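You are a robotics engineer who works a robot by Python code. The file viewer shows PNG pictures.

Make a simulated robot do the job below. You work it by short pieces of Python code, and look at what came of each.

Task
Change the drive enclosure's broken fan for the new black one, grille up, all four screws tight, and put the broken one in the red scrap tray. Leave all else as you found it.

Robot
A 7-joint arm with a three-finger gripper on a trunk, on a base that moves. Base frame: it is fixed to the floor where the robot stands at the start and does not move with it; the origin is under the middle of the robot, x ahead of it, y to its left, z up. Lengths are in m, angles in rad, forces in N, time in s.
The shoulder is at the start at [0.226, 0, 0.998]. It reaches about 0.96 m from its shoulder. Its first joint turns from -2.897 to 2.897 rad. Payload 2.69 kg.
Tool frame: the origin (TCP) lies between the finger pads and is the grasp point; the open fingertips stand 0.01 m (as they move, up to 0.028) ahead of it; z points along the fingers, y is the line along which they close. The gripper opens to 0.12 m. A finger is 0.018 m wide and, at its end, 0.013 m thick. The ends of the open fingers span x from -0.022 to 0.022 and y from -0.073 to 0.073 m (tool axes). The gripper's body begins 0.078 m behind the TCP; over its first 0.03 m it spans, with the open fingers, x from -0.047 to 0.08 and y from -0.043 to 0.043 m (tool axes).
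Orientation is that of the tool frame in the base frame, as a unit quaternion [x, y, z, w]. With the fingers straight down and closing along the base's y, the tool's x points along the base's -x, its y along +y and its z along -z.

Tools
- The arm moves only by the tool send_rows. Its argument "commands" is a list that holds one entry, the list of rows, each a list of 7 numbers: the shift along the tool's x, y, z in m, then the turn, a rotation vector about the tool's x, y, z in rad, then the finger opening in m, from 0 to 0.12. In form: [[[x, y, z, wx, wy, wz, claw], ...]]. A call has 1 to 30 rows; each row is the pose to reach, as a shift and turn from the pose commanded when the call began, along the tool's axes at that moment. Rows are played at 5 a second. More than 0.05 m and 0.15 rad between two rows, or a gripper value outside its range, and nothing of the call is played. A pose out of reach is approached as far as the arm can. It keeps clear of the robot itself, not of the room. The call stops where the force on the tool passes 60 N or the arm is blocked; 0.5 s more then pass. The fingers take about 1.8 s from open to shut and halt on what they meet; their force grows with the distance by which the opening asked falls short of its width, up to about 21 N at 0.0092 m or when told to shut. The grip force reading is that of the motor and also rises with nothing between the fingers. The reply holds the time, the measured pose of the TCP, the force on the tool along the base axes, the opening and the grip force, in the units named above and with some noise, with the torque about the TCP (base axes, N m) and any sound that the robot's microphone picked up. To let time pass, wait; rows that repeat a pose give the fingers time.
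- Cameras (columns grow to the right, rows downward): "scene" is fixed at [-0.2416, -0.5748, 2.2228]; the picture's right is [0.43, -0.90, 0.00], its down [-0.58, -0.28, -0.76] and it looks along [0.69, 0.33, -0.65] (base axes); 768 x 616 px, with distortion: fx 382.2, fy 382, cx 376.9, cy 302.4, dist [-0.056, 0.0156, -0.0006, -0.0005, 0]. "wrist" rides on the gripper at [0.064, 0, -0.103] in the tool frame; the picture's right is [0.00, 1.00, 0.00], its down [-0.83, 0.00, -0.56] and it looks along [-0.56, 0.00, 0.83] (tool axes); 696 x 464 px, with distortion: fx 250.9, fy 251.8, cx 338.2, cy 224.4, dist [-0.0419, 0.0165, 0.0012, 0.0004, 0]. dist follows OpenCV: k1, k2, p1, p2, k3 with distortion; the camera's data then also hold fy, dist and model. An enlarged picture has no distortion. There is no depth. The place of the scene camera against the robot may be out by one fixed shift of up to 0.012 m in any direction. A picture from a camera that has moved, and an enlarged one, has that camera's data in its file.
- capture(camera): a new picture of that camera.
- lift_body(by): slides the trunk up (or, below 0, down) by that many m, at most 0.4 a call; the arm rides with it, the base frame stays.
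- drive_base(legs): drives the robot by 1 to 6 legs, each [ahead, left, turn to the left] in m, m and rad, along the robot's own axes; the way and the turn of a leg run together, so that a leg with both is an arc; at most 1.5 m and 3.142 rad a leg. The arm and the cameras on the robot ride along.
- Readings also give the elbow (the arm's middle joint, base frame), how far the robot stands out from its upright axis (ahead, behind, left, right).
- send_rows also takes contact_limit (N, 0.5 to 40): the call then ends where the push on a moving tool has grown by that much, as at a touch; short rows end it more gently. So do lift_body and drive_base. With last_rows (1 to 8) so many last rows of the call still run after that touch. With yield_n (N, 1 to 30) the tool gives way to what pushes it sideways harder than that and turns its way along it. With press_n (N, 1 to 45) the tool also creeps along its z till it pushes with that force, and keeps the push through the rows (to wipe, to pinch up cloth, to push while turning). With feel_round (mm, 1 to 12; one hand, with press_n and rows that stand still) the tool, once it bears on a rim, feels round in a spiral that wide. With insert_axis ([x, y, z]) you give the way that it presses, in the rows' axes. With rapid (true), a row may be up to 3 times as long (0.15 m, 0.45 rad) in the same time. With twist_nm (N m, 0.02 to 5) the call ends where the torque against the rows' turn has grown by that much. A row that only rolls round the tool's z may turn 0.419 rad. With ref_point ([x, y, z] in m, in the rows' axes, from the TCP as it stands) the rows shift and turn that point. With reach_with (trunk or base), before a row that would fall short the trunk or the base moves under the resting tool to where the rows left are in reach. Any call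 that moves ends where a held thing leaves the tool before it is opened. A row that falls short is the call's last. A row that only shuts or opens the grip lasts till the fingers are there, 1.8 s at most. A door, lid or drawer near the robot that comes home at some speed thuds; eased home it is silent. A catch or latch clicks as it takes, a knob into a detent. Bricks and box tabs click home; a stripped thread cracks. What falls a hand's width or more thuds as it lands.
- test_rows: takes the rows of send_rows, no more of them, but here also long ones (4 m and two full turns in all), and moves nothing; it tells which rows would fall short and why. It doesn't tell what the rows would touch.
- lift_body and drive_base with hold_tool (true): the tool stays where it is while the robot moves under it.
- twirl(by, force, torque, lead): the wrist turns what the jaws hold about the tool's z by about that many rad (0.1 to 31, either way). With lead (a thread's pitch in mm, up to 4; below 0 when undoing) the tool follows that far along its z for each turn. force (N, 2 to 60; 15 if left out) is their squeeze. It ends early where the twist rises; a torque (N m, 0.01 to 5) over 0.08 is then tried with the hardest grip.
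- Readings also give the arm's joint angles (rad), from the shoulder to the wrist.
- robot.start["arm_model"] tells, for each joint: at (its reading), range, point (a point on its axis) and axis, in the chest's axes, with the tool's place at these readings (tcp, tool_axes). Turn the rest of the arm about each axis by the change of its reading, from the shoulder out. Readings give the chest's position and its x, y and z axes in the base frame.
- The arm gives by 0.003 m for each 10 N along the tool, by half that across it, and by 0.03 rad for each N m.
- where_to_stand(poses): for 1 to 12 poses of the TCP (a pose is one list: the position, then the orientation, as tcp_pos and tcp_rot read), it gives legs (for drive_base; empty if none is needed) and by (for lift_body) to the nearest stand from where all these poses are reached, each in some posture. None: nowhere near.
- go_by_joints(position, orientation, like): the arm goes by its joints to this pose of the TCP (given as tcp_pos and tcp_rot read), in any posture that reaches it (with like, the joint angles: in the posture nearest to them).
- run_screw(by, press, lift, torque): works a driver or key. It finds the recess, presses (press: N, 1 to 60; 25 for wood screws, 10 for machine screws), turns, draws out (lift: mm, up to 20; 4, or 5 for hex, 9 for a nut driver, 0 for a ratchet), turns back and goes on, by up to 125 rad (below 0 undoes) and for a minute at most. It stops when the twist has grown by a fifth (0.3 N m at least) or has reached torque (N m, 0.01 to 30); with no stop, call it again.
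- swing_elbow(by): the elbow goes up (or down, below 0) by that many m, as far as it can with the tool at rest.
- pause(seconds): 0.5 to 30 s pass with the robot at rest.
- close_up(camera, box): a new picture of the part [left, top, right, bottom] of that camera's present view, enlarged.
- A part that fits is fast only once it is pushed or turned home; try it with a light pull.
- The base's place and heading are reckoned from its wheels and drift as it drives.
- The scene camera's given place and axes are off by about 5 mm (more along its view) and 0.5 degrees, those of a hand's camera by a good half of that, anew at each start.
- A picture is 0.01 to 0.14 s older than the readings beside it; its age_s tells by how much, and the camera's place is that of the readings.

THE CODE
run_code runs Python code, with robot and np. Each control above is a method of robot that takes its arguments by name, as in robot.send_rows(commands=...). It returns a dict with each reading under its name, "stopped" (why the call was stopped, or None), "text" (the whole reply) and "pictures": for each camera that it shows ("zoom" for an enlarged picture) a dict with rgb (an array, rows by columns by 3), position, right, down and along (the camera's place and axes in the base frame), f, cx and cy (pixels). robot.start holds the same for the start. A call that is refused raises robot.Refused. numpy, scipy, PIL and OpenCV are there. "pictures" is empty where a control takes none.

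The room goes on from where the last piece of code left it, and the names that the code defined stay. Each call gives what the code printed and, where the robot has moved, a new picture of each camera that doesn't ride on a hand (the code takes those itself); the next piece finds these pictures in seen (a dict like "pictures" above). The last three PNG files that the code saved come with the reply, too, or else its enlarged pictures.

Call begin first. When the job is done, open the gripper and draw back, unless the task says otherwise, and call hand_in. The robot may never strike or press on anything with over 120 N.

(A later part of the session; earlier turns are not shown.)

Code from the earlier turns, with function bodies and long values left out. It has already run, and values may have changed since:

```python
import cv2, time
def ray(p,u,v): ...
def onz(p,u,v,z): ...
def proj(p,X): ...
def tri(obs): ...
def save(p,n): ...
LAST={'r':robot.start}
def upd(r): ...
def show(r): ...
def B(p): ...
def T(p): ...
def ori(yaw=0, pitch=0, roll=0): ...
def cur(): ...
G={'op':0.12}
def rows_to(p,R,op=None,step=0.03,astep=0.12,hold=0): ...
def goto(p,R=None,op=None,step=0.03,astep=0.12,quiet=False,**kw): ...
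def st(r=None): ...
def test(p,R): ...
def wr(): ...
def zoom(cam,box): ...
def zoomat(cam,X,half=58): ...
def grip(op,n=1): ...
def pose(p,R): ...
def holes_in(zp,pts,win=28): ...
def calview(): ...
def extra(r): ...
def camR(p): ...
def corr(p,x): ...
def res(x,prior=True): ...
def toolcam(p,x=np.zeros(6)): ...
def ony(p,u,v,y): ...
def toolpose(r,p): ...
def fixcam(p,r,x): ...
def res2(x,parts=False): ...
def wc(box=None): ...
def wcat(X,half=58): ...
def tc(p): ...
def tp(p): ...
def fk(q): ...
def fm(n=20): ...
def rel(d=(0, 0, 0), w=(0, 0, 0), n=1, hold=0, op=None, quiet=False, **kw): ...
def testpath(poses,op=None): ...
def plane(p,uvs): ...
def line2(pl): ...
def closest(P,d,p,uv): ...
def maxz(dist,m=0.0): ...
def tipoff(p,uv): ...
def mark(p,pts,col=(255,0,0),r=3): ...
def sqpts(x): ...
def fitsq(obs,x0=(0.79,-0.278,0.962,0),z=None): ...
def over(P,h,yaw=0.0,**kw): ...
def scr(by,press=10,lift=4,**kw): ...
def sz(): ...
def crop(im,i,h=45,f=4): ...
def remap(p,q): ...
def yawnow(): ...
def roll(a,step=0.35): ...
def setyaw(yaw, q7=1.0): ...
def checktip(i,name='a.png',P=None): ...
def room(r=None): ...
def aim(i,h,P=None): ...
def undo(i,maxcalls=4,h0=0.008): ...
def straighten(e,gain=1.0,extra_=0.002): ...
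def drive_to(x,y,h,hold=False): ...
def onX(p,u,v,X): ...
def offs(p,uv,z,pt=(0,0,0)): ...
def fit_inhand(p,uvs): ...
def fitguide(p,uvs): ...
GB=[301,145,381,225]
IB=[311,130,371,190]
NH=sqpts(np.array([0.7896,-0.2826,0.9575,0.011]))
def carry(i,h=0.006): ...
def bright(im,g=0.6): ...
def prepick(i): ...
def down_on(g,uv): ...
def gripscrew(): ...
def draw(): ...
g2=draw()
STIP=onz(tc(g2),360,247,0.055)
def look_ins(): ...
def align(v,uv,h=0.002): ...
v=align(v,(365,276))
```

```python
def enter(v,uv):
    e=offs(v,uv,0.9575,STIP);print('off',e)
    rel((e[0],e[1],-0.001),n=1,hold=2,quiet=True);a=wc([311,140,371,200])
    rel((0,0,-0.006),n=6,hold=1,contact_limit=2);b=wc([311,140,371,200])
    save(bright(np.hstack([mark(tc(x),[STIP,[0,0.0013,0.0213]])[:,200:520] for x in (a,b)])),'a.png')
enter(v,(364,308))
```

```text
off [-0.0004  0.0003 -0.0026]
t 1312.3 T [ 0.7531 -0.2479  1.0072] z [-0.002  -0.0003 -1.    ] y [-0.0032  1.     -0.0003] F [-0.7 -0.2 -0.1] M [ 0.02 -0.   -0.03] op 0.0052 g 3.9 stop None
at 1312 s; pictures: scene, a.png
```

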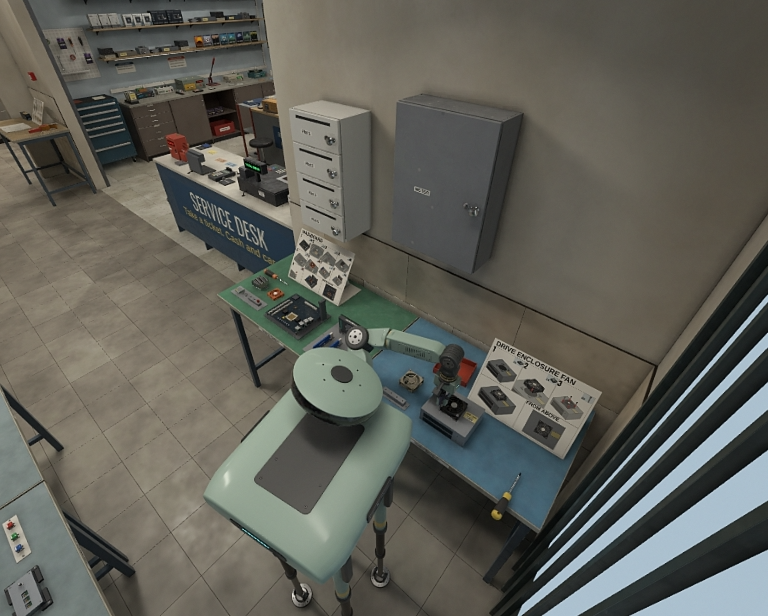

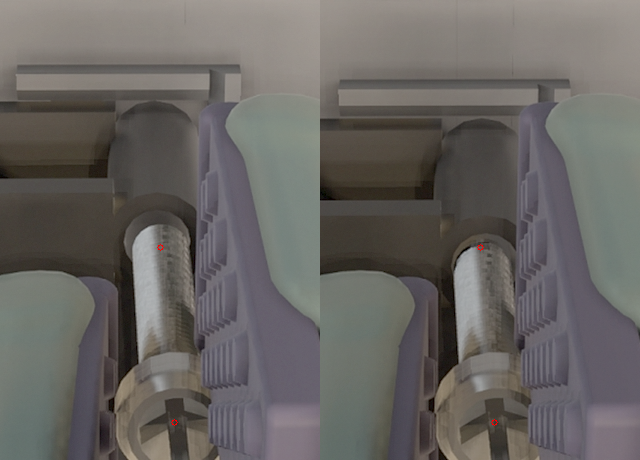

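```python
def feed(i):
    rel((0,0,0.9898-LAST['r']['tcp_pos'][2]),n=12,hold=1,contact_limit=2)
    a=wc(GB);grip(0.016,3);b=wc(GB)
    rel((0,0,0.014),n=4,hold=1,quiet=True);c=wc(GB)
    save(bright(np.hstack([x['rgb'][:,200:520] for x in (a,b,c)])),'b.png')
feed(1)
g=prepick(2)
s_=sz()['rgb'];save(np.hstack([crop(s_,i) for i in range(4)]),'c.png')
```

```text
t 1315.1 T [ 0.7521 -0.2485  0.9904] z [-0.002  -0.0003 -1.    ] y [-0.0032  1.     -0.0003] F [1.3 0.2 0.4] M [-0.02 -0.01  0.02] op 0.0052 g 3.3 stop None
t 1316.5 T [ 0.7524 -0.2489  0.9904] z [-0.002  -0.0003 -1.    ] y [-0.0032  1.     -0.0003] F [-0.2  0.3  0.3] M [-0.01  0.02 -0.03] op 0.016 g 0.1 stop None
   >> mean force: [-0.01, -0.03, 0.12]
t 1322.9 T [ 0.8684 -0.0857  0.924 ] z [-0.002  -0.0003 -1.    ] y [-0.0012  1.     -0.0003] F [ 0.4  0.  -0.2] M [ 0.01 -0.02 -0.06] op 0.0241 g 0.0 stop None
at 1323 s; pictures: scene, b.png, a.png, c.png
```

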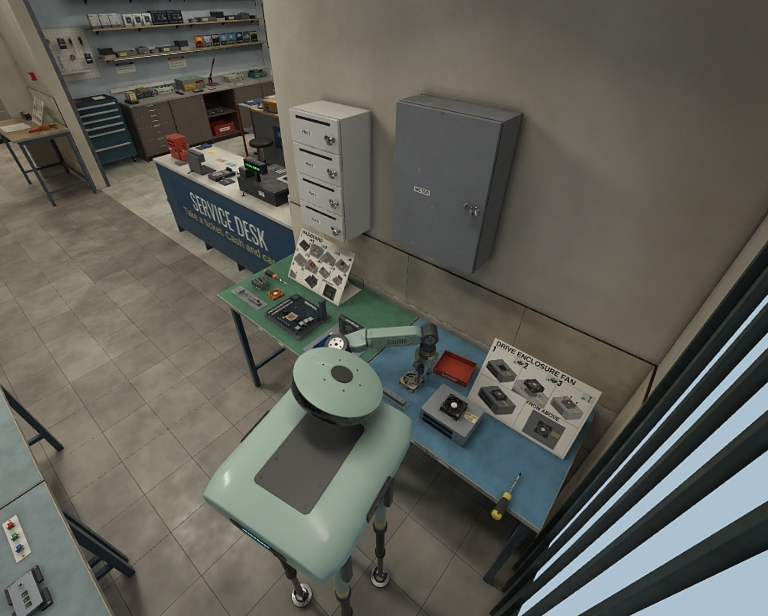

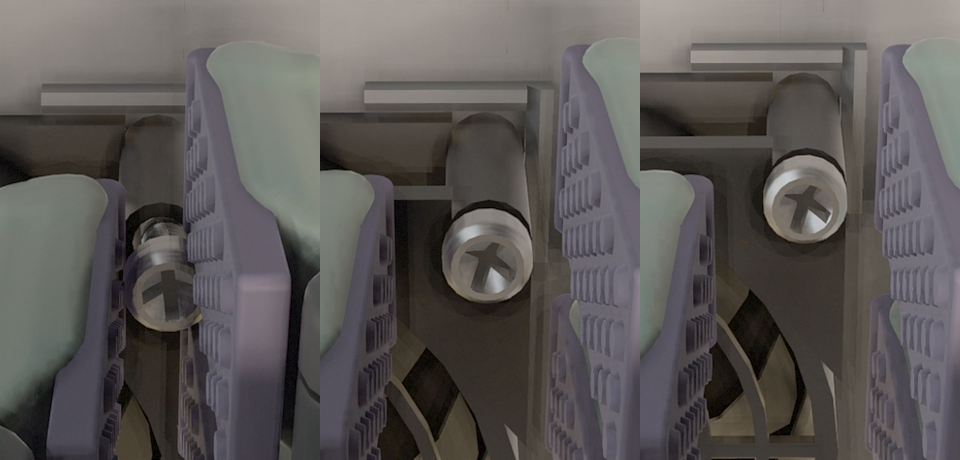

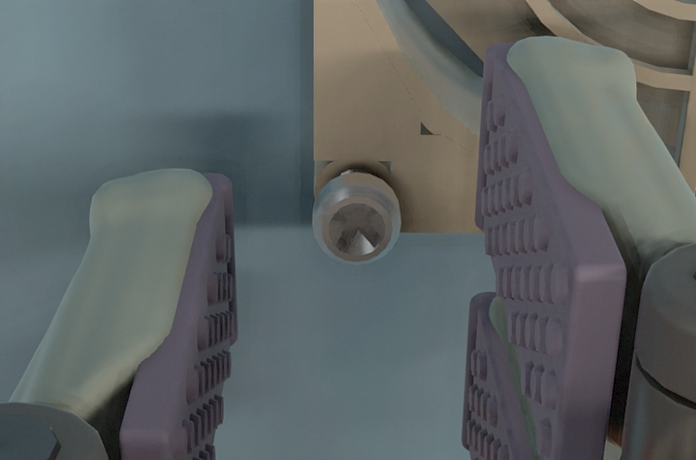

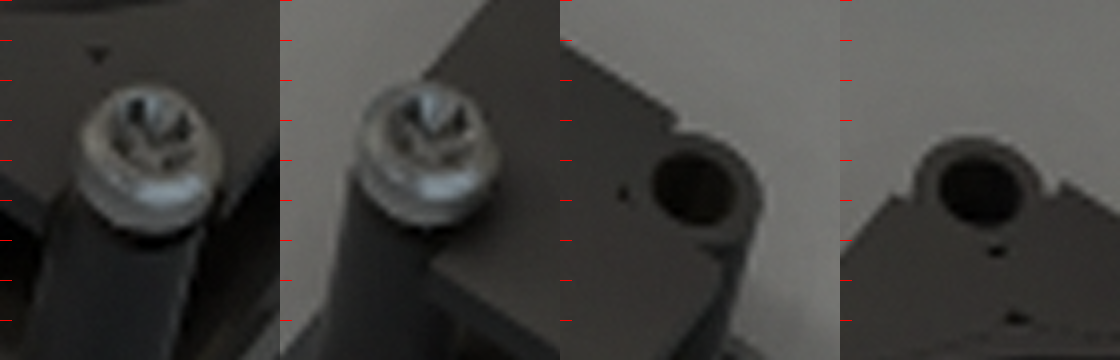

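```python
g=down_on(g,(357,229));gripscrew()
import shutil;shutil.copy('a.png','b.png')
if LAST['r']['opening']>0.0048 and LAST['r']['grasp_force']>2: g2=draw()
```

```text
off [-0.0014 -0.0006 -0.0019]
t 1325.8 T [ 0.8658 -0.0861  0.9134] z [-0.002  -0.0003 -1.    ] y [-0.0012  1.     -0.0003] F [ 0.5 -0.9  0.3] M [-0.02 -0.01 -0.01] op 0.0241 g 0.1 stop stopped in row 7: the force on the tool changed by as much as was asked; the commanded pose now lies on the row's line, as far along as the tool got
   >> stopped in row 7: the force on the tool changed by as much as was asked; the commanded pose now lies on the row's line, as far along as the tool got
t 1327.1 T [ 0.866  -0.0852  0.9136] z [-0.002  -0.0003 -1.    ] y [-0.0012  1.     -0.0003] F [-1.4  0.1 -0.4] M [-0.01 -0.   -0.01] op 0.0117 g 0.2 stop None
   >> mean force: [-0.15, 0.1, 0.08]
t 1328.1 T [ 0.8664 -0.0856  0.9137] z [-0.002  -0.0003 -1.    ] y [-0.0012  1.     -0.0003] F [0.6 0.3 0.3] M [ 0.   -0.01 -0.02] op 0.0058 g 3.9 stop None
   >> mean force: [0.08, -0.03, 0.03]
t 1329.6 T [ 0.8656 -0.0867  0.9253] z [-0.0017 -0.0023 -1.    ] y [-0.0012  1.     -0.0022] F [0.2 0.1 0.6] M [ 0.03 -0.    0.01] op 0.0058 g 3.9 stop None
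t 1332.0 T [ 0.8663 -0.087   0.9551] z [-0.002  -0.0003 -1.    ] y [-0.0012  1.     -0.0003] F [-0.4 -0.7 -0.3] M [-0.03  0.02  0.  ] op 0.0058 g 4.0 stop None
at 1332 s; pictures: scene, b.png, a.png
```

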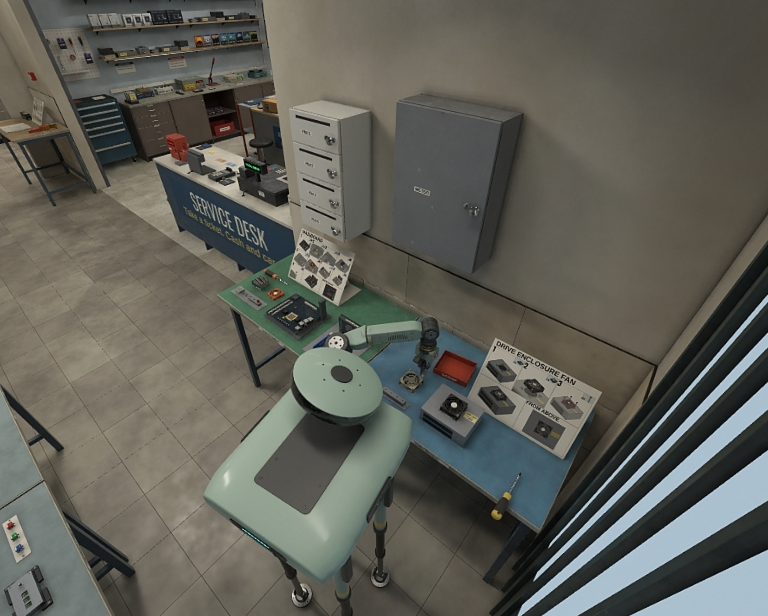

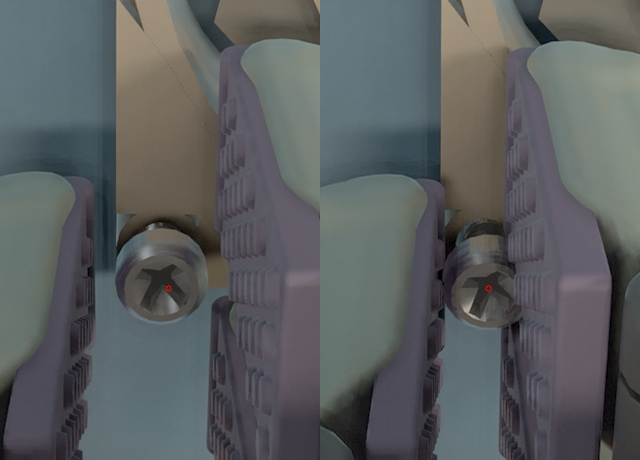

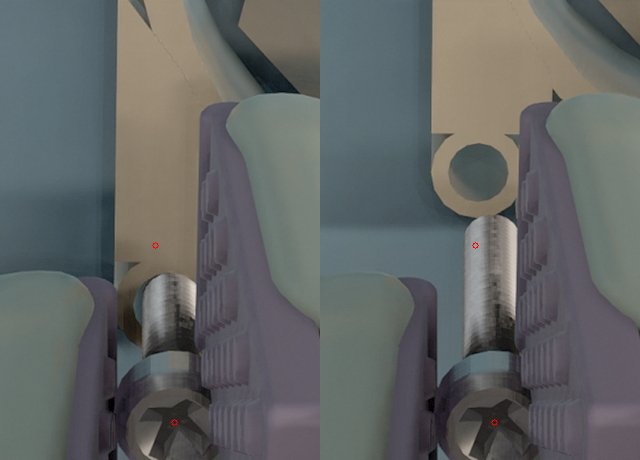

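```python
STIP=onz(tc(g2),370,239,0.055);print(STIP)
r=carry(2);v=look_ins()
```

```text
[0.0006 0.0017 0.055 ]
t 1337.4 T [ 0.8253 -0.3203  1.0172] z [ 0.0025 -0.0037 -1.    ] y [-0.0012  1.     -0.0037] F [-0.5  0.1  0.4] M [-0.    0.04  0.03] op 0.0058 g 3.8 stop None
tip above fan 0.004499396042509596
at 1337 s; pictures: scene, a.png
```

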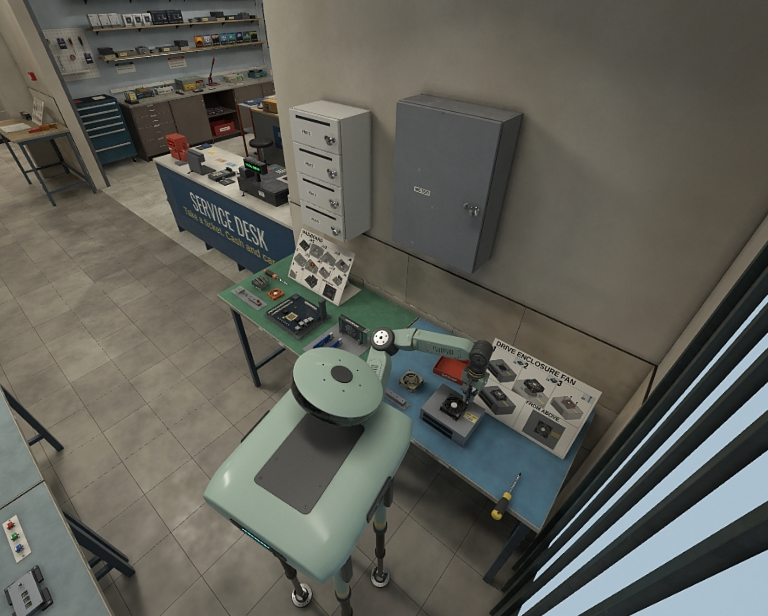

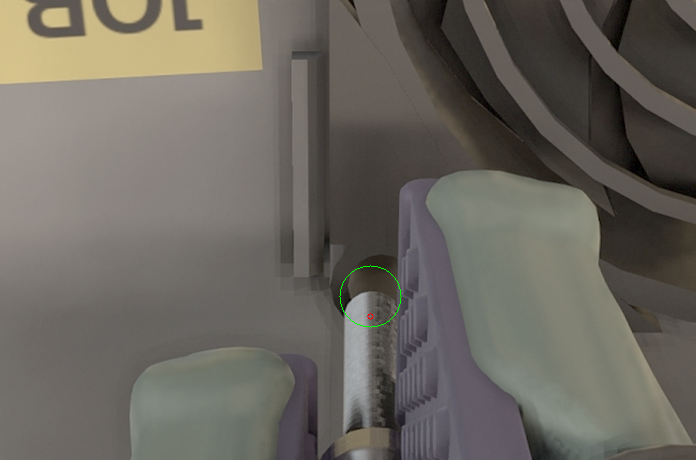

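```python
v=align(v,(379,286))
```

```text
off [-0.001   0.0008 -0.0045]
tip above fan 0.003397264121157373
at 1339 s; pictures: scene, a.png
```

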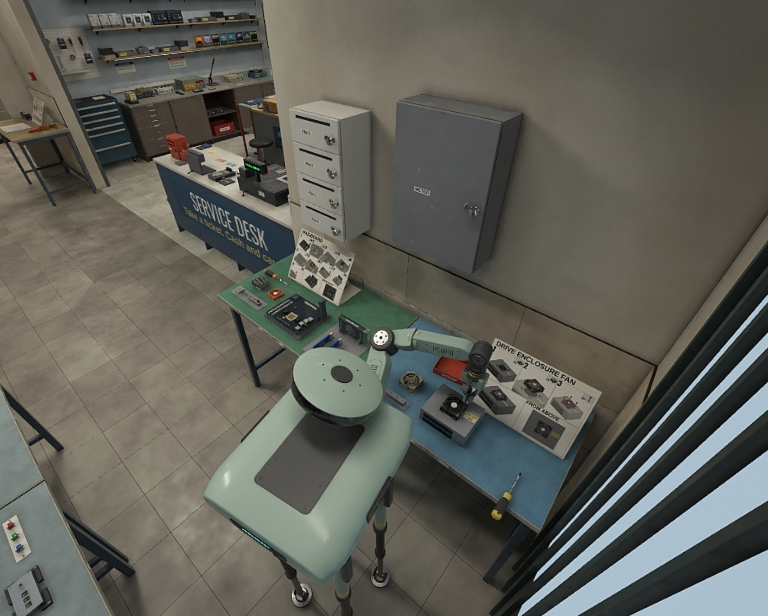

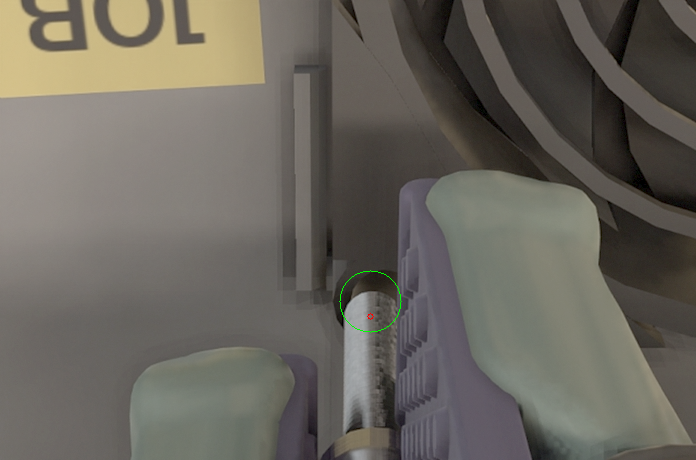

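```python
v=align(v,(382,301),h=0.0025)
```

```text
off [-0.      0.0011 -0.0034]
tip above fan 0.002806912195704614
at 1340 s; pictures: scene, a.png
```

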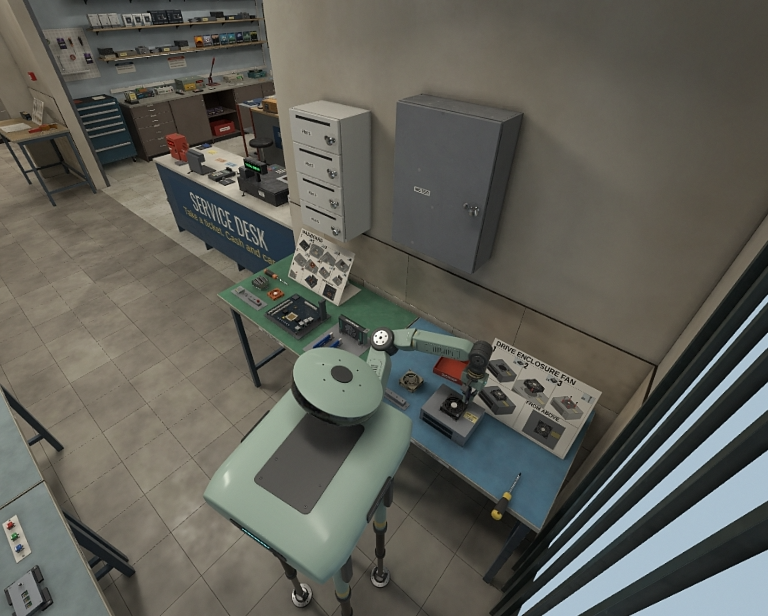

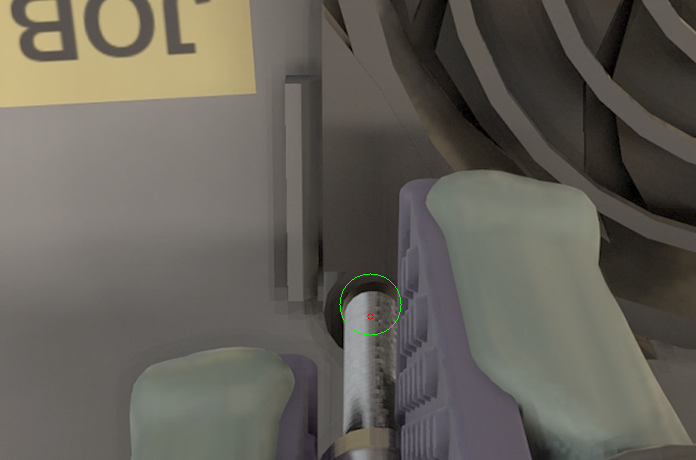

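```python
enter(v,(372,309))
```

```text
off [ 0.0005  0.0002 -0.0028]
t 1341.9 T [ 0.825  -0.3191  1.0077] z [ 0.0045 -0.0034 -1.    ] y [-0.0012  1.     -0.0034] F [ 0.1 -0.6 -0.8] M [ 0.03 -0.01  0.  ] op 0.0058 g 3.8 stop None
at 1342 s; pictures: scene, a.png
```

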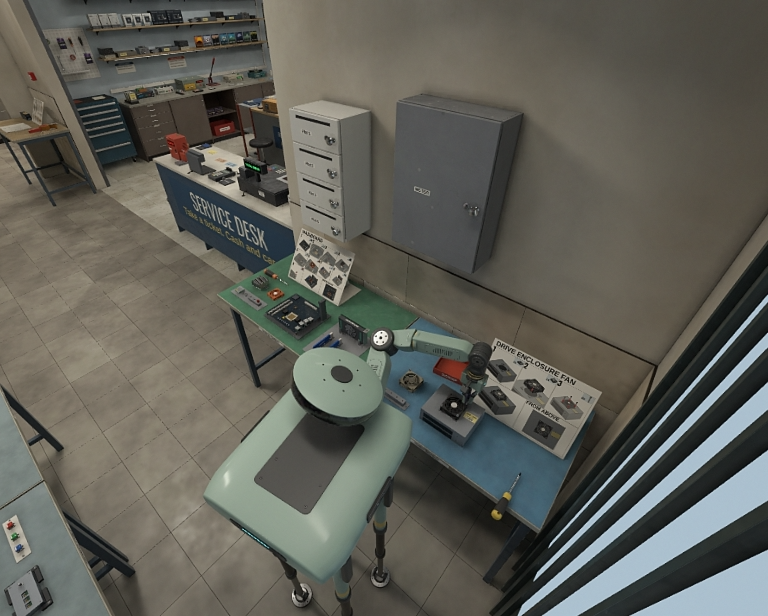

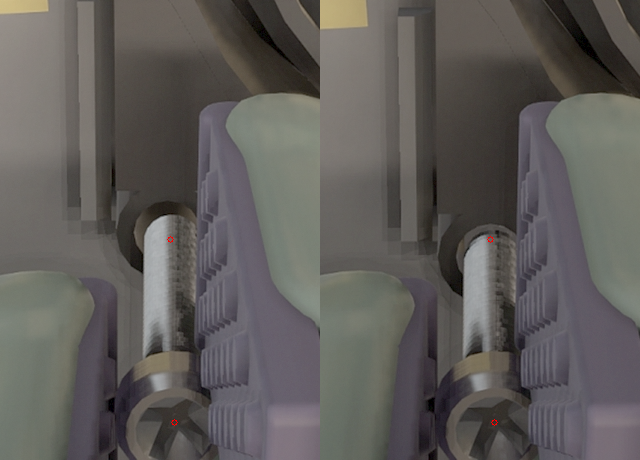

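```python
feed(2)
g=prepick(3)
s_=sz()['rgb'];save(np.hstack([crop(s_,i) for i in range(4)]),'c.png')
```

```text
t 1344.7 T [ 0.8241 -0.3192  0.99  ] z [ 0.0045 -0.0034 -1.    ] y [-0.0012  1.     -0.0034] F [ 0.6 -0.4  0.2] M [ 0.02  0.03 -0.01] op 0.0058 g 4.0 stop None
t 1345.7 T [ 0.8242 -0.3191  0.99  ] z [-0.0023  0.0017 -1.    ] y [-0.0012  1.      0.0017] F [ 0.3 -0.8  0.1] M [ 0.02 -0.03  0.01] op 0.0159 g 0.0 stop None
   >> mean force: [0.04, 0.02, -0.18]
t 1352.7 T [ 0.8655 -0.0152  0.9259] z [-0.0047  0.0054 -1.    ] y [0.0068 1.     0.0054] F [-0.7 -0.2  0.4] M [0.02 0.01 0.02] op 0.0238 g 0.1 stop None
at 1353 s; pictures: scene, b.png, a.png, c.png
```

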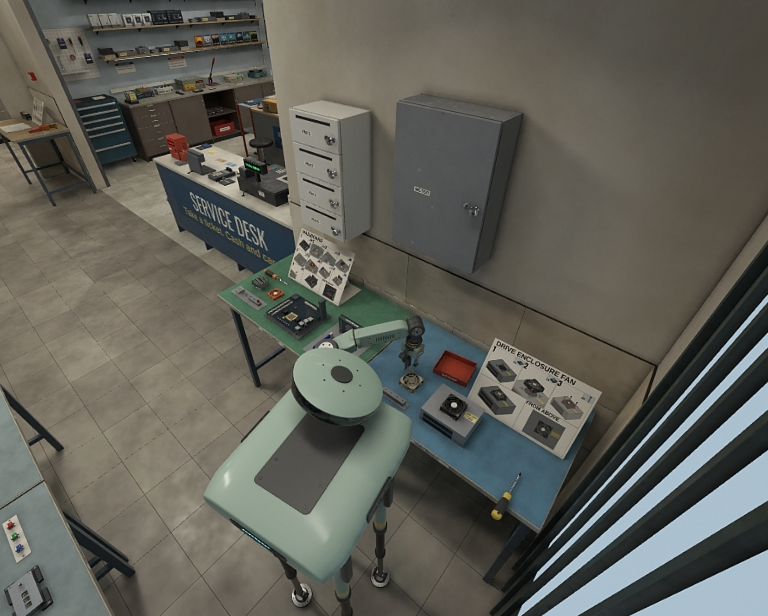

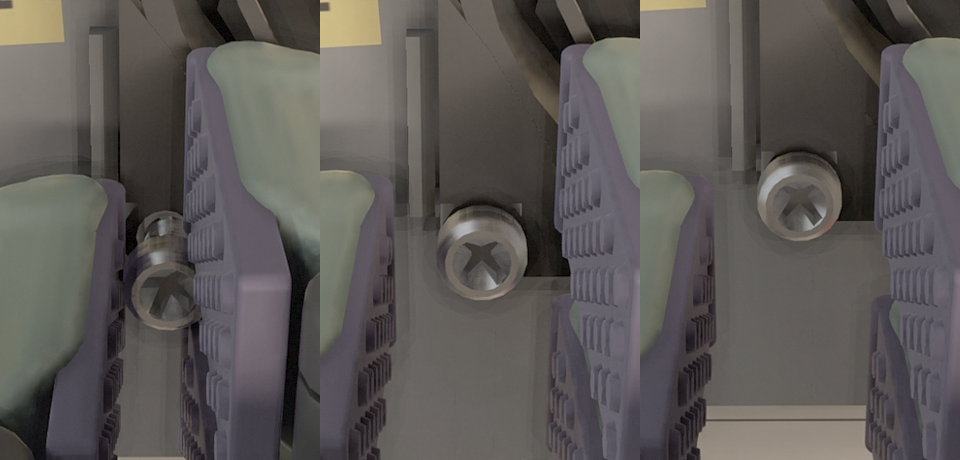

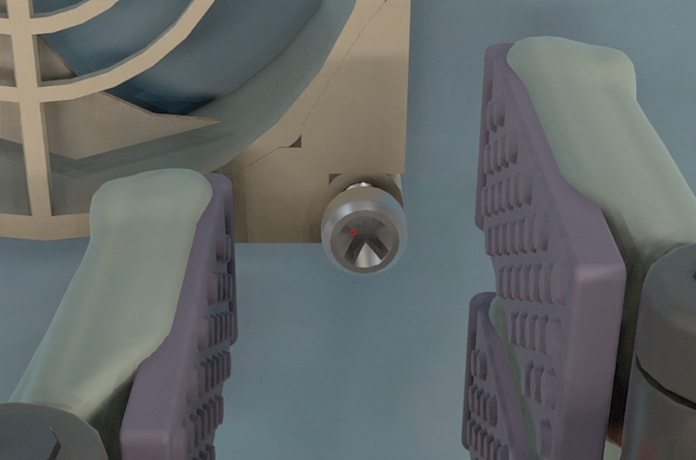

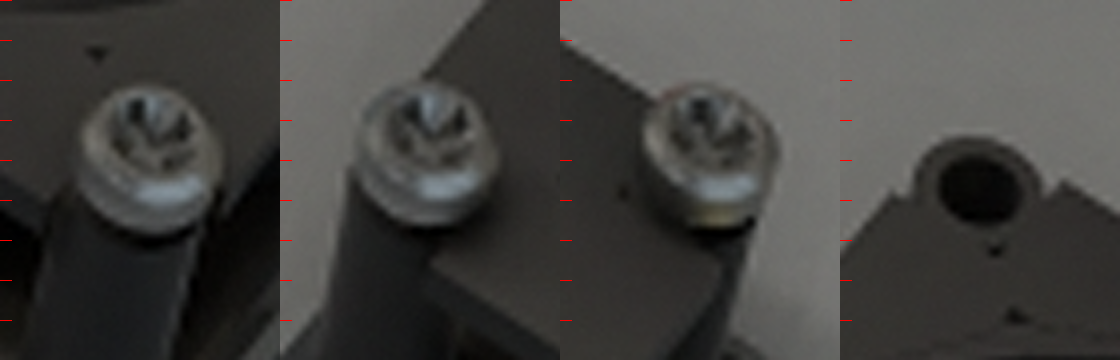

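```python
g=down_on(g,(364,242));gripscrew()
shutil.copy('a.png','b.png')
if LAST['r']['opening']>0.0048 and LAST['r']['grasp_force']>2: g2=draw()
```

```text
off [ 0.0011  0.0002 -0.0042]
t 1355.9 T [ 0.8661 -0.0139  0.9131] z [-0.0047  0.0054 -1.    ] y [0.0068 1.     0.0054] F [0.2 1.5 0. ] M [-0.01 -0.03 -0.01] op 0.0238 g 0.0 stop stopped in row 9: the force on the tool changed by as much as was asked; the commanded pose now lies on the row's line, as far along as the tool got
   >> stopped in row 9: the force on the tool changed by as much as was asked; the commanded pose now lies on the row's line, as far along as the tool got
t 1357.2 T [ 0.8671 -0.0154  0.9146] z [-0.0047  0.0054 -1.    ] y [0.0068 1.     0.0054] F [ 0.8 -0.7  0.1] M [-0.   -0.02 -0.01] op 0.012 g 0.1 stop None
   >> mean force: [-0.19, 0.25, 0.04]
t 1358.2 T [ 0.8671 -0.0153  0.9145] z [-0.0047  0.0054 -1.    ] y [0.0068 1.     0.0054] F [-0.4 -0.2  0.8] M [ 0.01 -0.02  0.04] op 0.0062 g 4.5 stop None
   >> mean force: [0.15, 0.37, -0.15]
t 1359.7 T [ 0.8669 -0.0138  0.9267] z [-0.0047  0.0054 -1.    ] y [0.0068 1.     0.0054] F [ 0.2 -0.4  0.7] M [-0.02 -0.03  0.  ] op 0.0062 g 3.4 stop None
t 1362.1 T [ 0.8661 -0.014   0.9562] z [-0.0047  0.0054 -1.    ] y [0.0068 1.     0.0054] F [ 0.4 -0.4  0.7] M [ 0.02 -0.    0.02] op 0.0062 g 3.6 stop None
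at 1362 s; pictures: scene, b.png, a.png
```

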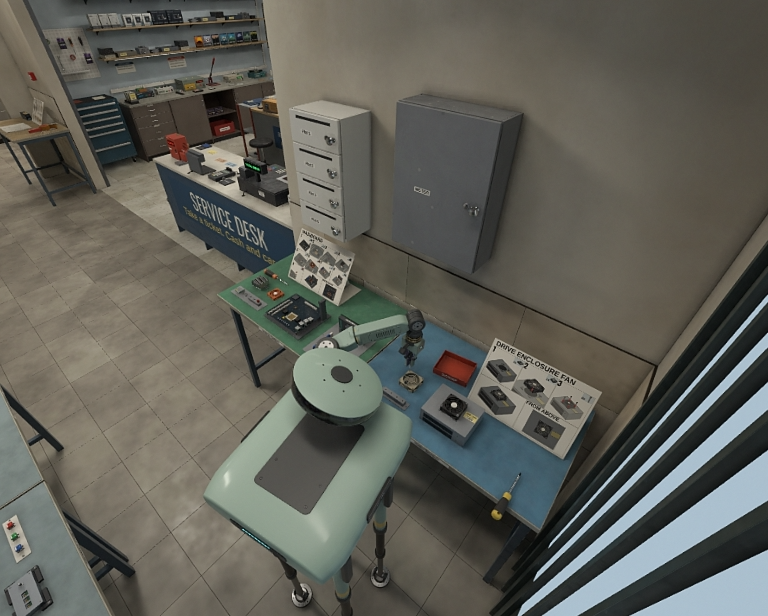

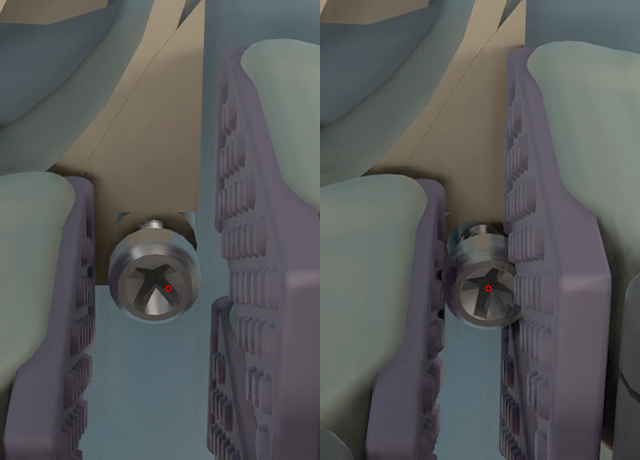

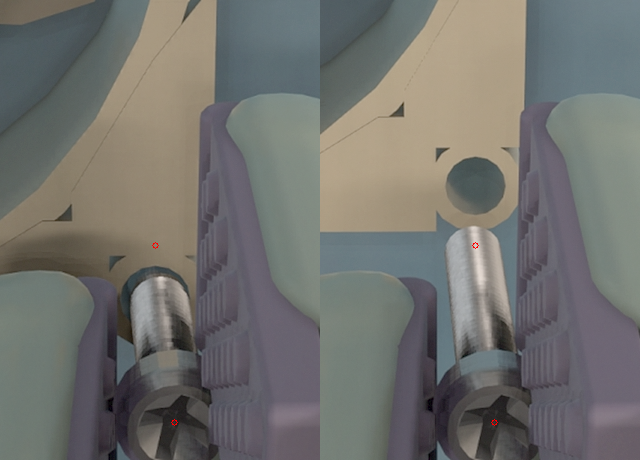

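```python
STIP=onz(tc(g2),353,250,0.0555);print(STIP)
r=carry(3);v=look_ins()
```

```text
[-0.0006  0.0002  0.0555]
t 1367.1 T [ 0.8243 -0.2457  1.0192] z [-0.0017 -0.0023 -1.    ] y [-0.0012  1.     -0.0022] F [-0.4  0.5  0.4] M [ 0.05 -0.02  0.02] op 0.0062 g 3.7 stop None
tip above fan 0.00600113755342202
at 1367 s; pictures: scene, a.png
```

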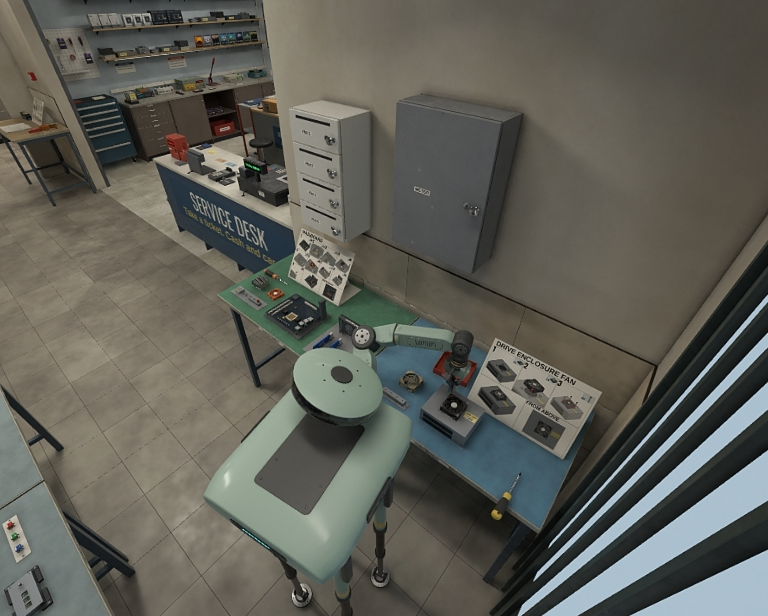

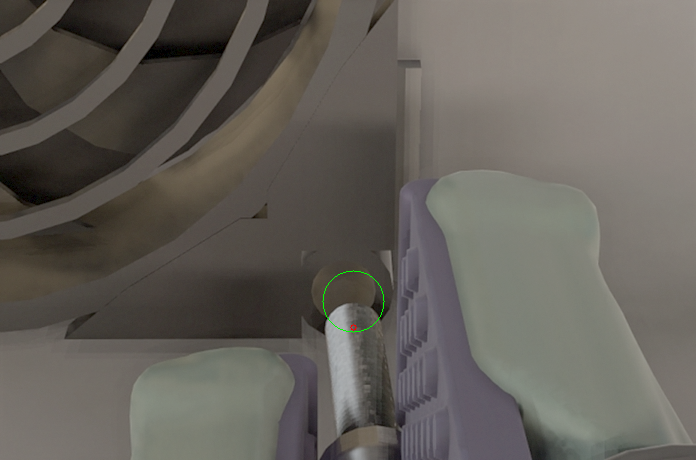

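```python
v=align(v,(344,291))
```

```text
off [-0.001  -0.0008 -0.006 ]
tip above fan 0.0013916886188660715
at 1368 s; pictures: scene, a.png
```

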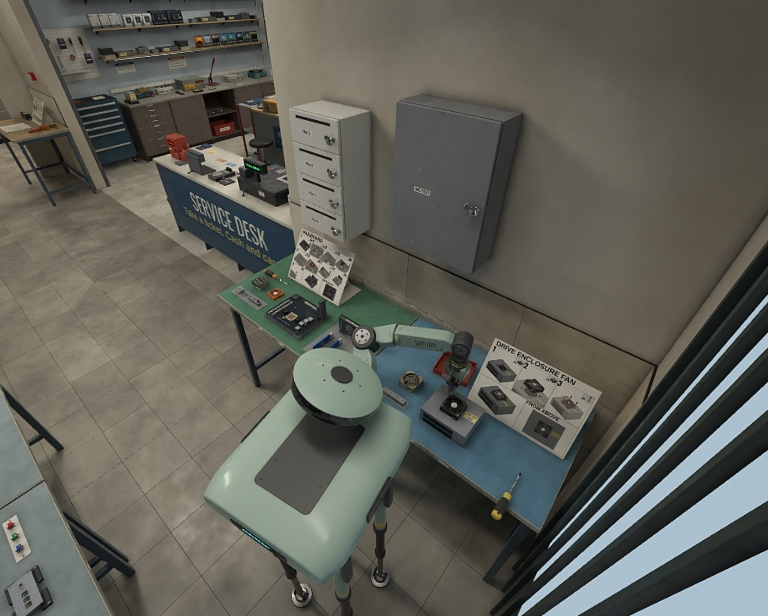

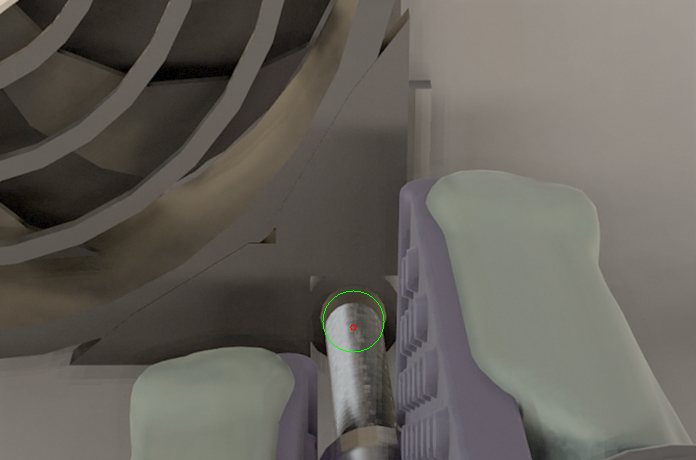

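```python
enter(v,(353,319))
```

```text
off [-0.0001 -0.     -0.0014]
t 1370.5 T [ 0.8236 -0.2468  1.0073] z [-0.0017 -0.0023 -1.    ] y [-0.0012  1.     -0.0022] F [ 0.4 -0.5  1. ] M [-0.01 -0.    0.  ] op 0.0062 g 4.1 stop None
at 1371 s; pictures: scene, a.png
```

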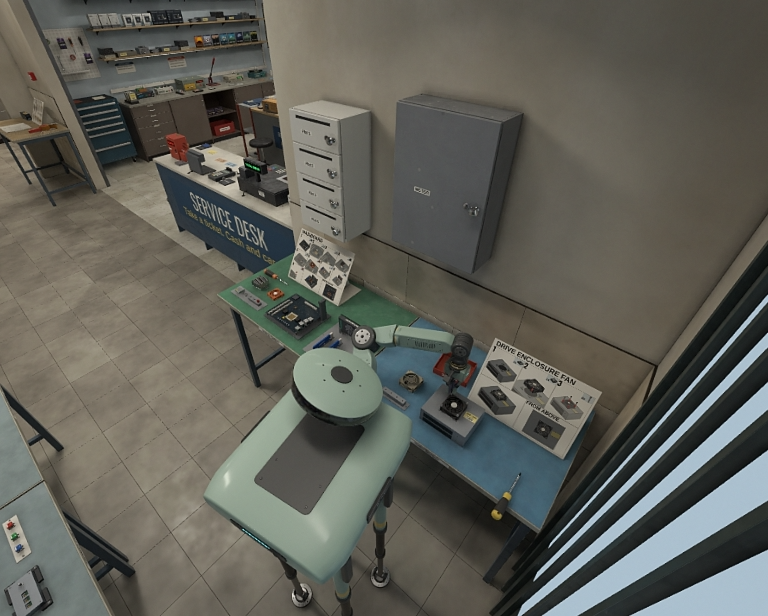

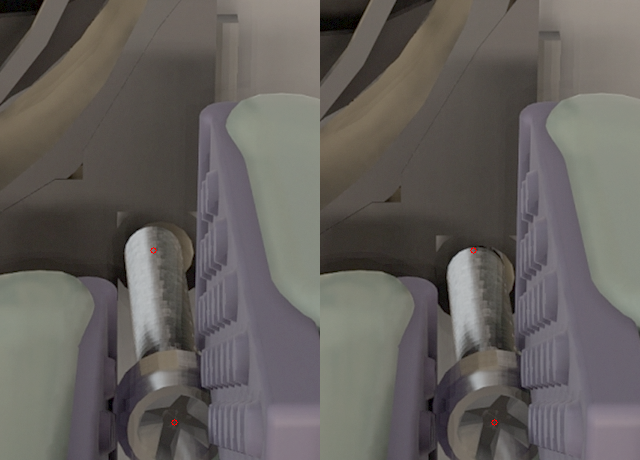

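```python
feed(3)
g=wc(GB);save(bright(g['rgb']),'a.png')
r=rel((-0.03,0.06,0.03),n=4,quiet=True)
s_=sz()['rgb'];LOOSE=s_;save(np.hstack([crop(s_,i) for i in range(4)]),'c.png')
```

```text
t 1373.3 T [ 0.8217 -0.2468  0.9907] z [-0.0017 -0.0023 -1.    ] y [-0.0012  1.     -0.0022] F [ 0.1 -0.1 -0.9] M [-0.03 -0.04  0.01] op 0.0062 g 4.1 stop None
t 1374.3 T [ 0.8216 -0.2469  0.9907] z [ 0.0054  0.0048 -1.    ] y [-0.0012  1.      0.0048] F [-0.2  0.  -0.4] M [-0.02 -0.03 -0.02] op 0.0159 g 0.1 stop None
   >> mean force: [0.02, 0.21, 0.09]
at 1377 s; pictures: scene, b.png, a.png, c.png
```

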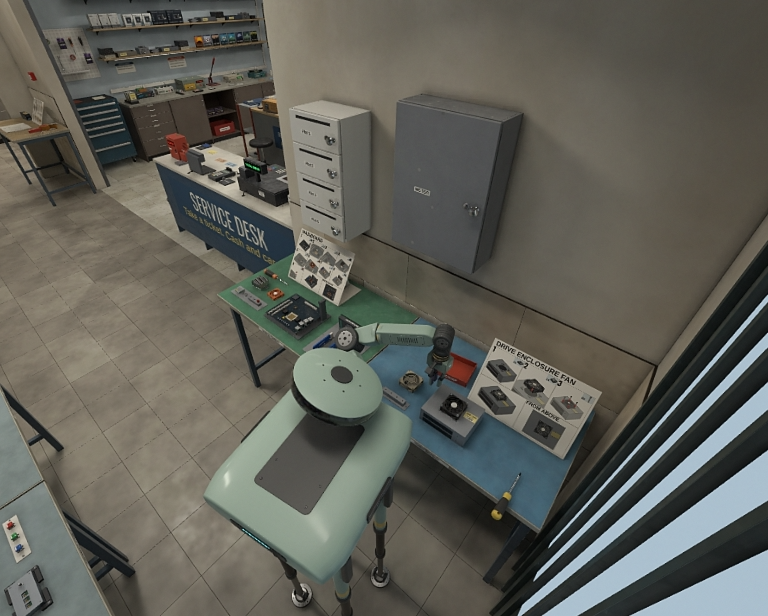

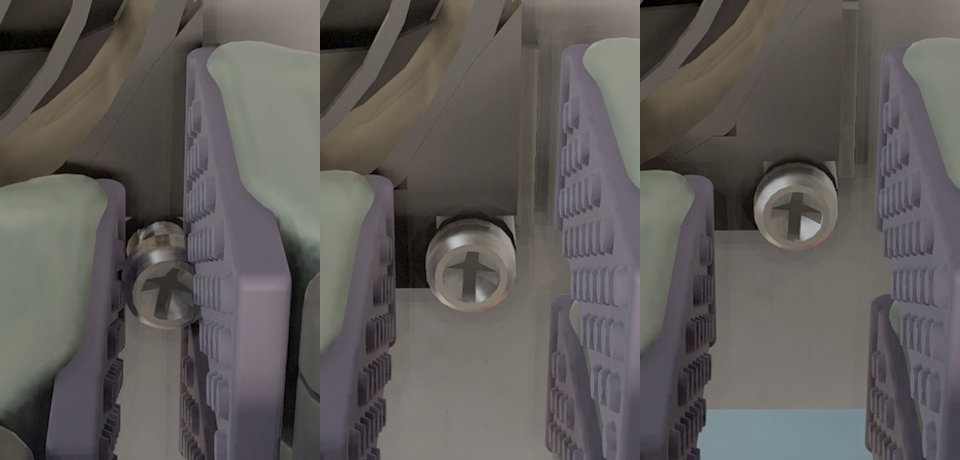

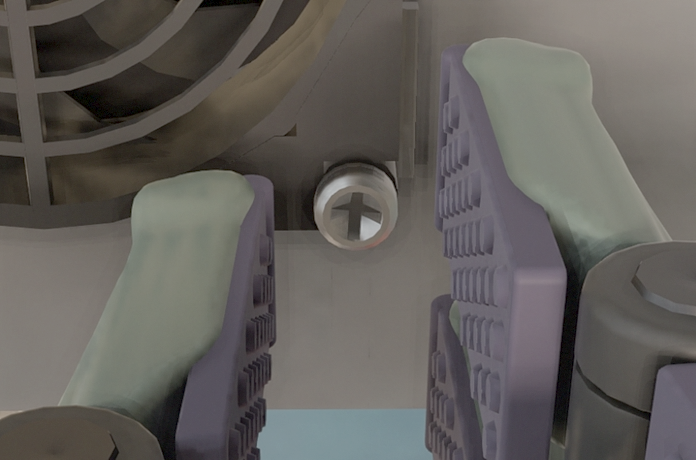

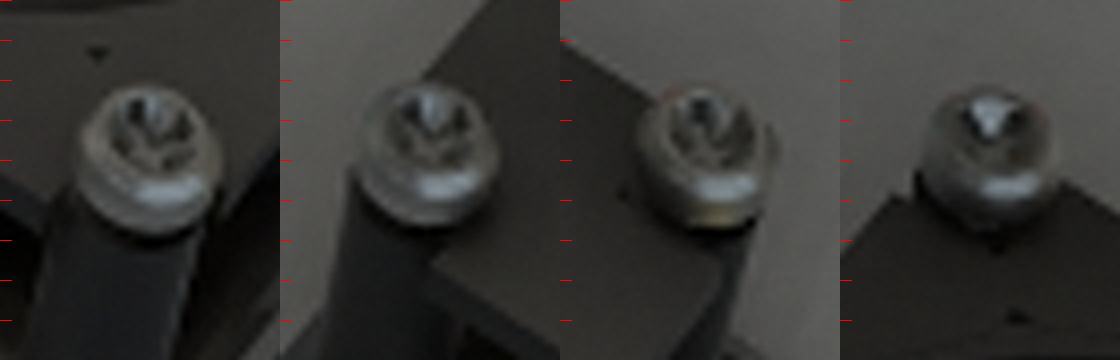

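```python
HZ=0.9642   # top of a loose head
def prehand(i):
    p=cur()[0];goto([p[0],p[1],1.01],ori(0),op=0.018,step=0.02,quiet=True)
    R=ori(0);q=NH[i]-R@np.array([0,0.0014,0])
    goto(np.r_[q[:2],1.01],R,step=0.02,quiet=True)
    goto(np.r_[q[:2],0.997],R,step=0.004,quiet=True)
    rel((0,0,-0.011),n=11,contact_limit=2)
    rel((0,0,0.0012),n=1,hold=1,quiet=True)
    return lookhead()
def lookhead(hz=HZ):
    g=wc(GB);save(bright(mark(tc(g),[[0,0.0014,0.9893-hz]])),'a.png');return g
g=prehand(0)
```

```text
t 1383.1 T [ 0.7544 -0.3193  0.9876] z [ 0.0045 -0.0034 -1.    ] y [ 0.0008  1.     -0.0034] F [0.1 0.7 0.8] M [0. 0. 0.] op 0.0182 g 0.0 stop stopped in row 10: the force on the tool changed by as much as was asked; the commanded pose now lies on the row's line, as far along as the tool got
   >> stopped in row 10: the force on the tool changed by as much as was asked; the commanded pose now lies on the row's line, as far along as the tool got
at 1384 s; pictures: scene, a.png
```

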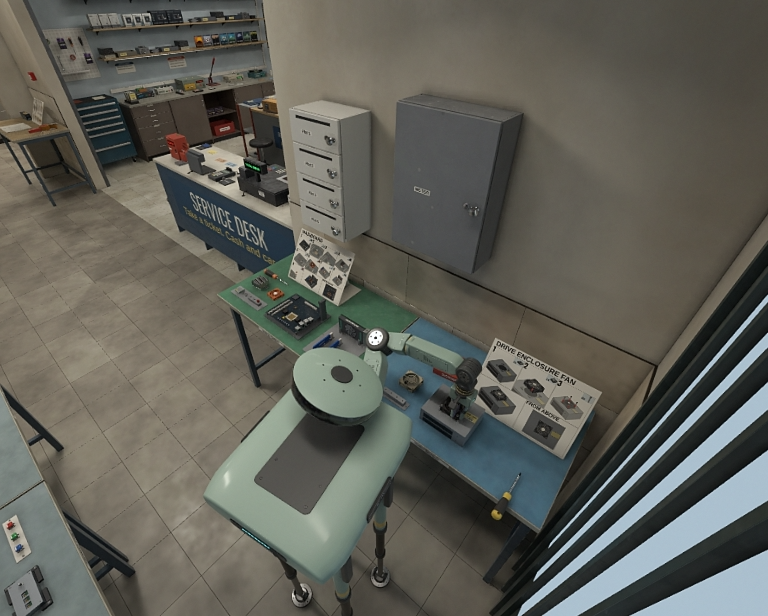

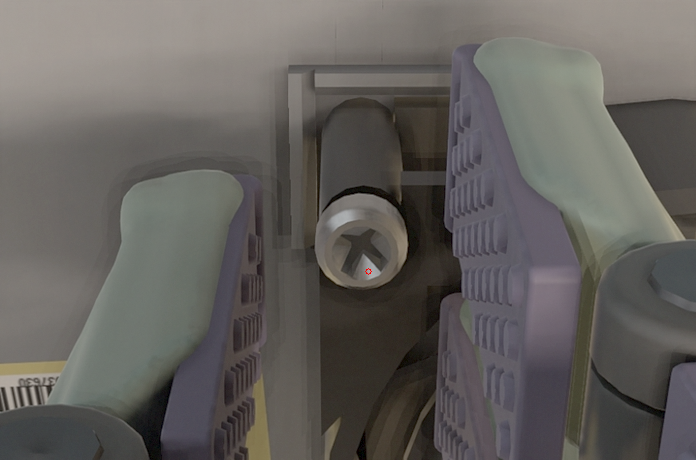

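```python
REF=[0,0.0014,0.026]
def center_head(g,uv,hz=HZ):
    X=onz(tc(g),*uv,0.9893-hz);e=X-np.array([0,0.0014,X[2]]);d=T(cur()[1]@e);print('off',d)
    rel((d[0],d[1],0),n=1,hold=2,quiet=True)
def rollref(a,dz=0,step=0.3,**kw):
    n=int(np.ceil(abs(a)/step))
    rows=[[0,0,float(dz*i/n),0,0,float(a*i/n),G['op']] for i in range(1,n+1)]
    r=upd(robot.send_rows(commands=[rows],ref_point=REF,**kw));st(r);extra(r);return r
center_head(g,(362,254))
ims=[]
def snap(): ims.append(bright(mark(tc(wc(GB)),[[0,0.0014,0.9893-HZ]])[120:380,250:470]))
snap()
try: rollref(-4.2)
except robot.Refused as e: print(e);rollref(-4.2,step=0.145)
snap()
grip(0.0042,2);snap()
save(np.hstack(ims),'a.png');print(LAST['r']['joint angles'])
```

```text
off [-0.0018 -0.0006 -0.    ]
t 1387.7 T [ 0.7524 -0.3167  0.9896] z [ 0.0063  0.0049 -1.    ] y [ 0.8724 -0.4887  0.0031] F [ 0.1 -0.4 -0.3] M [ 0.02 -0.06  0.01] op 0.0182 g 0.0 stop None
t 1388.7 T [ 0.7508 -0.3178  0.9886] z [ 0.0081 -0.0038 -1.    ] y [ 0.8715 -0.4903  0.0089] F [-2.6  0.1  0. ] M [-0.01  0.1   0.01] op 0.0061 g 3.7 stop None
   >> mean force: [-1.25, 0.48, 0.09]
[-0.449, 2.016, 1.183, 2.053, 1.007, 1.67, -2.587]
at 1389 s; pictures: scene, a.png
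```

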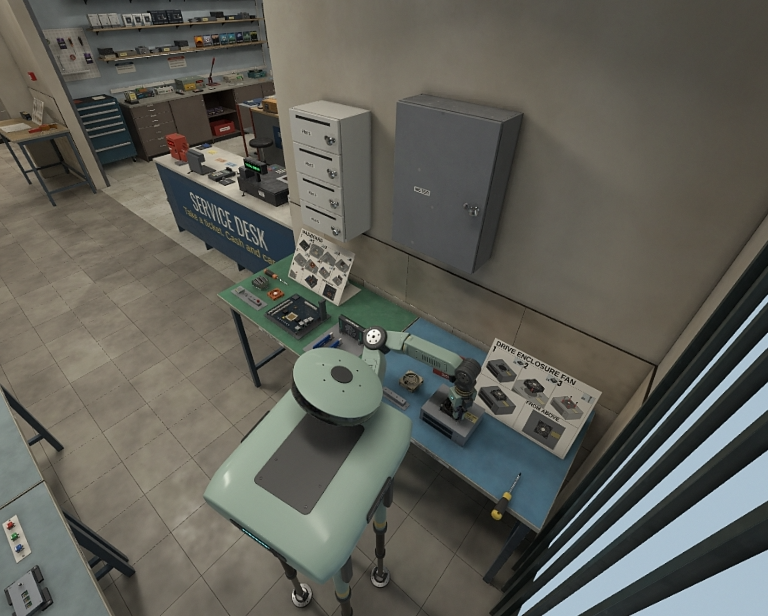

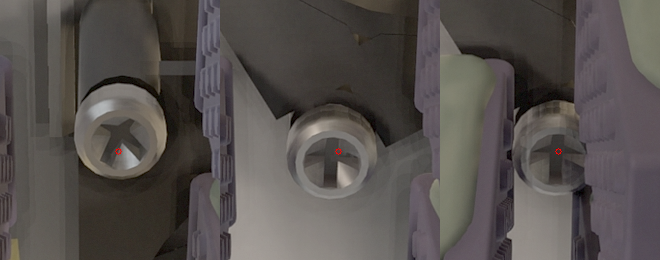

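```python
ims=[];snap()
rollref(4.2,dz=0.0003,step=0.2,twist_nm=0.2);snap()
grip(0.016,1);snap()
rollref(-4.2);grip(0.0042,2);snap()
rollref(4.2,dz=0.0002,step=0.2,twist_nm=0.2);snap()
grip(0.016,1);snap()
save(np.hstack(ims),'a.png');print(LAST['r']['joint angles'])
s_=sz()['rgb'];save(np.hstack([crop(LOOSE,0),crop(s_,0)]),'b.png')
```

```text
t 1393.3 T [ 0.7506 -0.3192  0.9892] z [ 0.0025 -0.0037 -1.    ] y [ 0.011   0.9999 -0.0037] F [-4.2  0.4 -0.1] M [ 0.    0.1  -0.02] op 0.0054 g 3.0 stop None
t 1394.3 T [ 0.7508 -0.319   0.9892] z [-0.0015 -0.0042 -1.    ] y [ 0.013   0.9999 -0.0042] F [ 0.1  0.2 -0.6] M [0.01 0.   0.02] op 0.0162 g 0.1 stop None
   >> mean force: [-0.34, -1.18, 0.22]
t 1397.7 T [ 0.7529 -0.3175  0.9907] z [ 0.0072  0.0005 -1.    ] y [ 0.8706 -0.4919  0.006 ] F [ 0.8 -0.3 -1.1] M [-0.    0.01  0.  ] op 0.0162 g 0.1 stop None
t 1398.4 T [ 0.7507 -0.3179  0.9893] z [ 0.0072  0.0005 -1.    ] y [ 0.8706 -0.4919  0.006 ] F [-2.9  1.9  0.7] M [0.04 0.06 0.01] op 0.0062 g 4.4 stop None
   >> mean force: [-1.63, 1.84, 0.27]
t 1403.0 T [ 0.7515 -0.3212  0.9892] z [ 0.0045 -0.0034 -1.    ] y [ 0.0068  1.     -0.0034] F [-4.8  0.6  1.9] M [0.04 0.11 0.01] op 0.0053 g 3.2 stop None
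t 1404.0 T [ 0.7531 -0.321   0.9892] z [ 0.0003 -0.002  -1.    ] y [ 0.011   0.9999 -0.002 ] F [ 0.3 -0.6  0.2] M [-0.01  0.01  0.  ] op 0.0162 g 0.1 stop None
   >> mean force: [0.18, -0.44, -0.31]
[-0.367, 1.864, 1.117, 2.04, 1.091, 1.813, 1.546]
at 1404 s; pictures: scene, a.png, b.png
```

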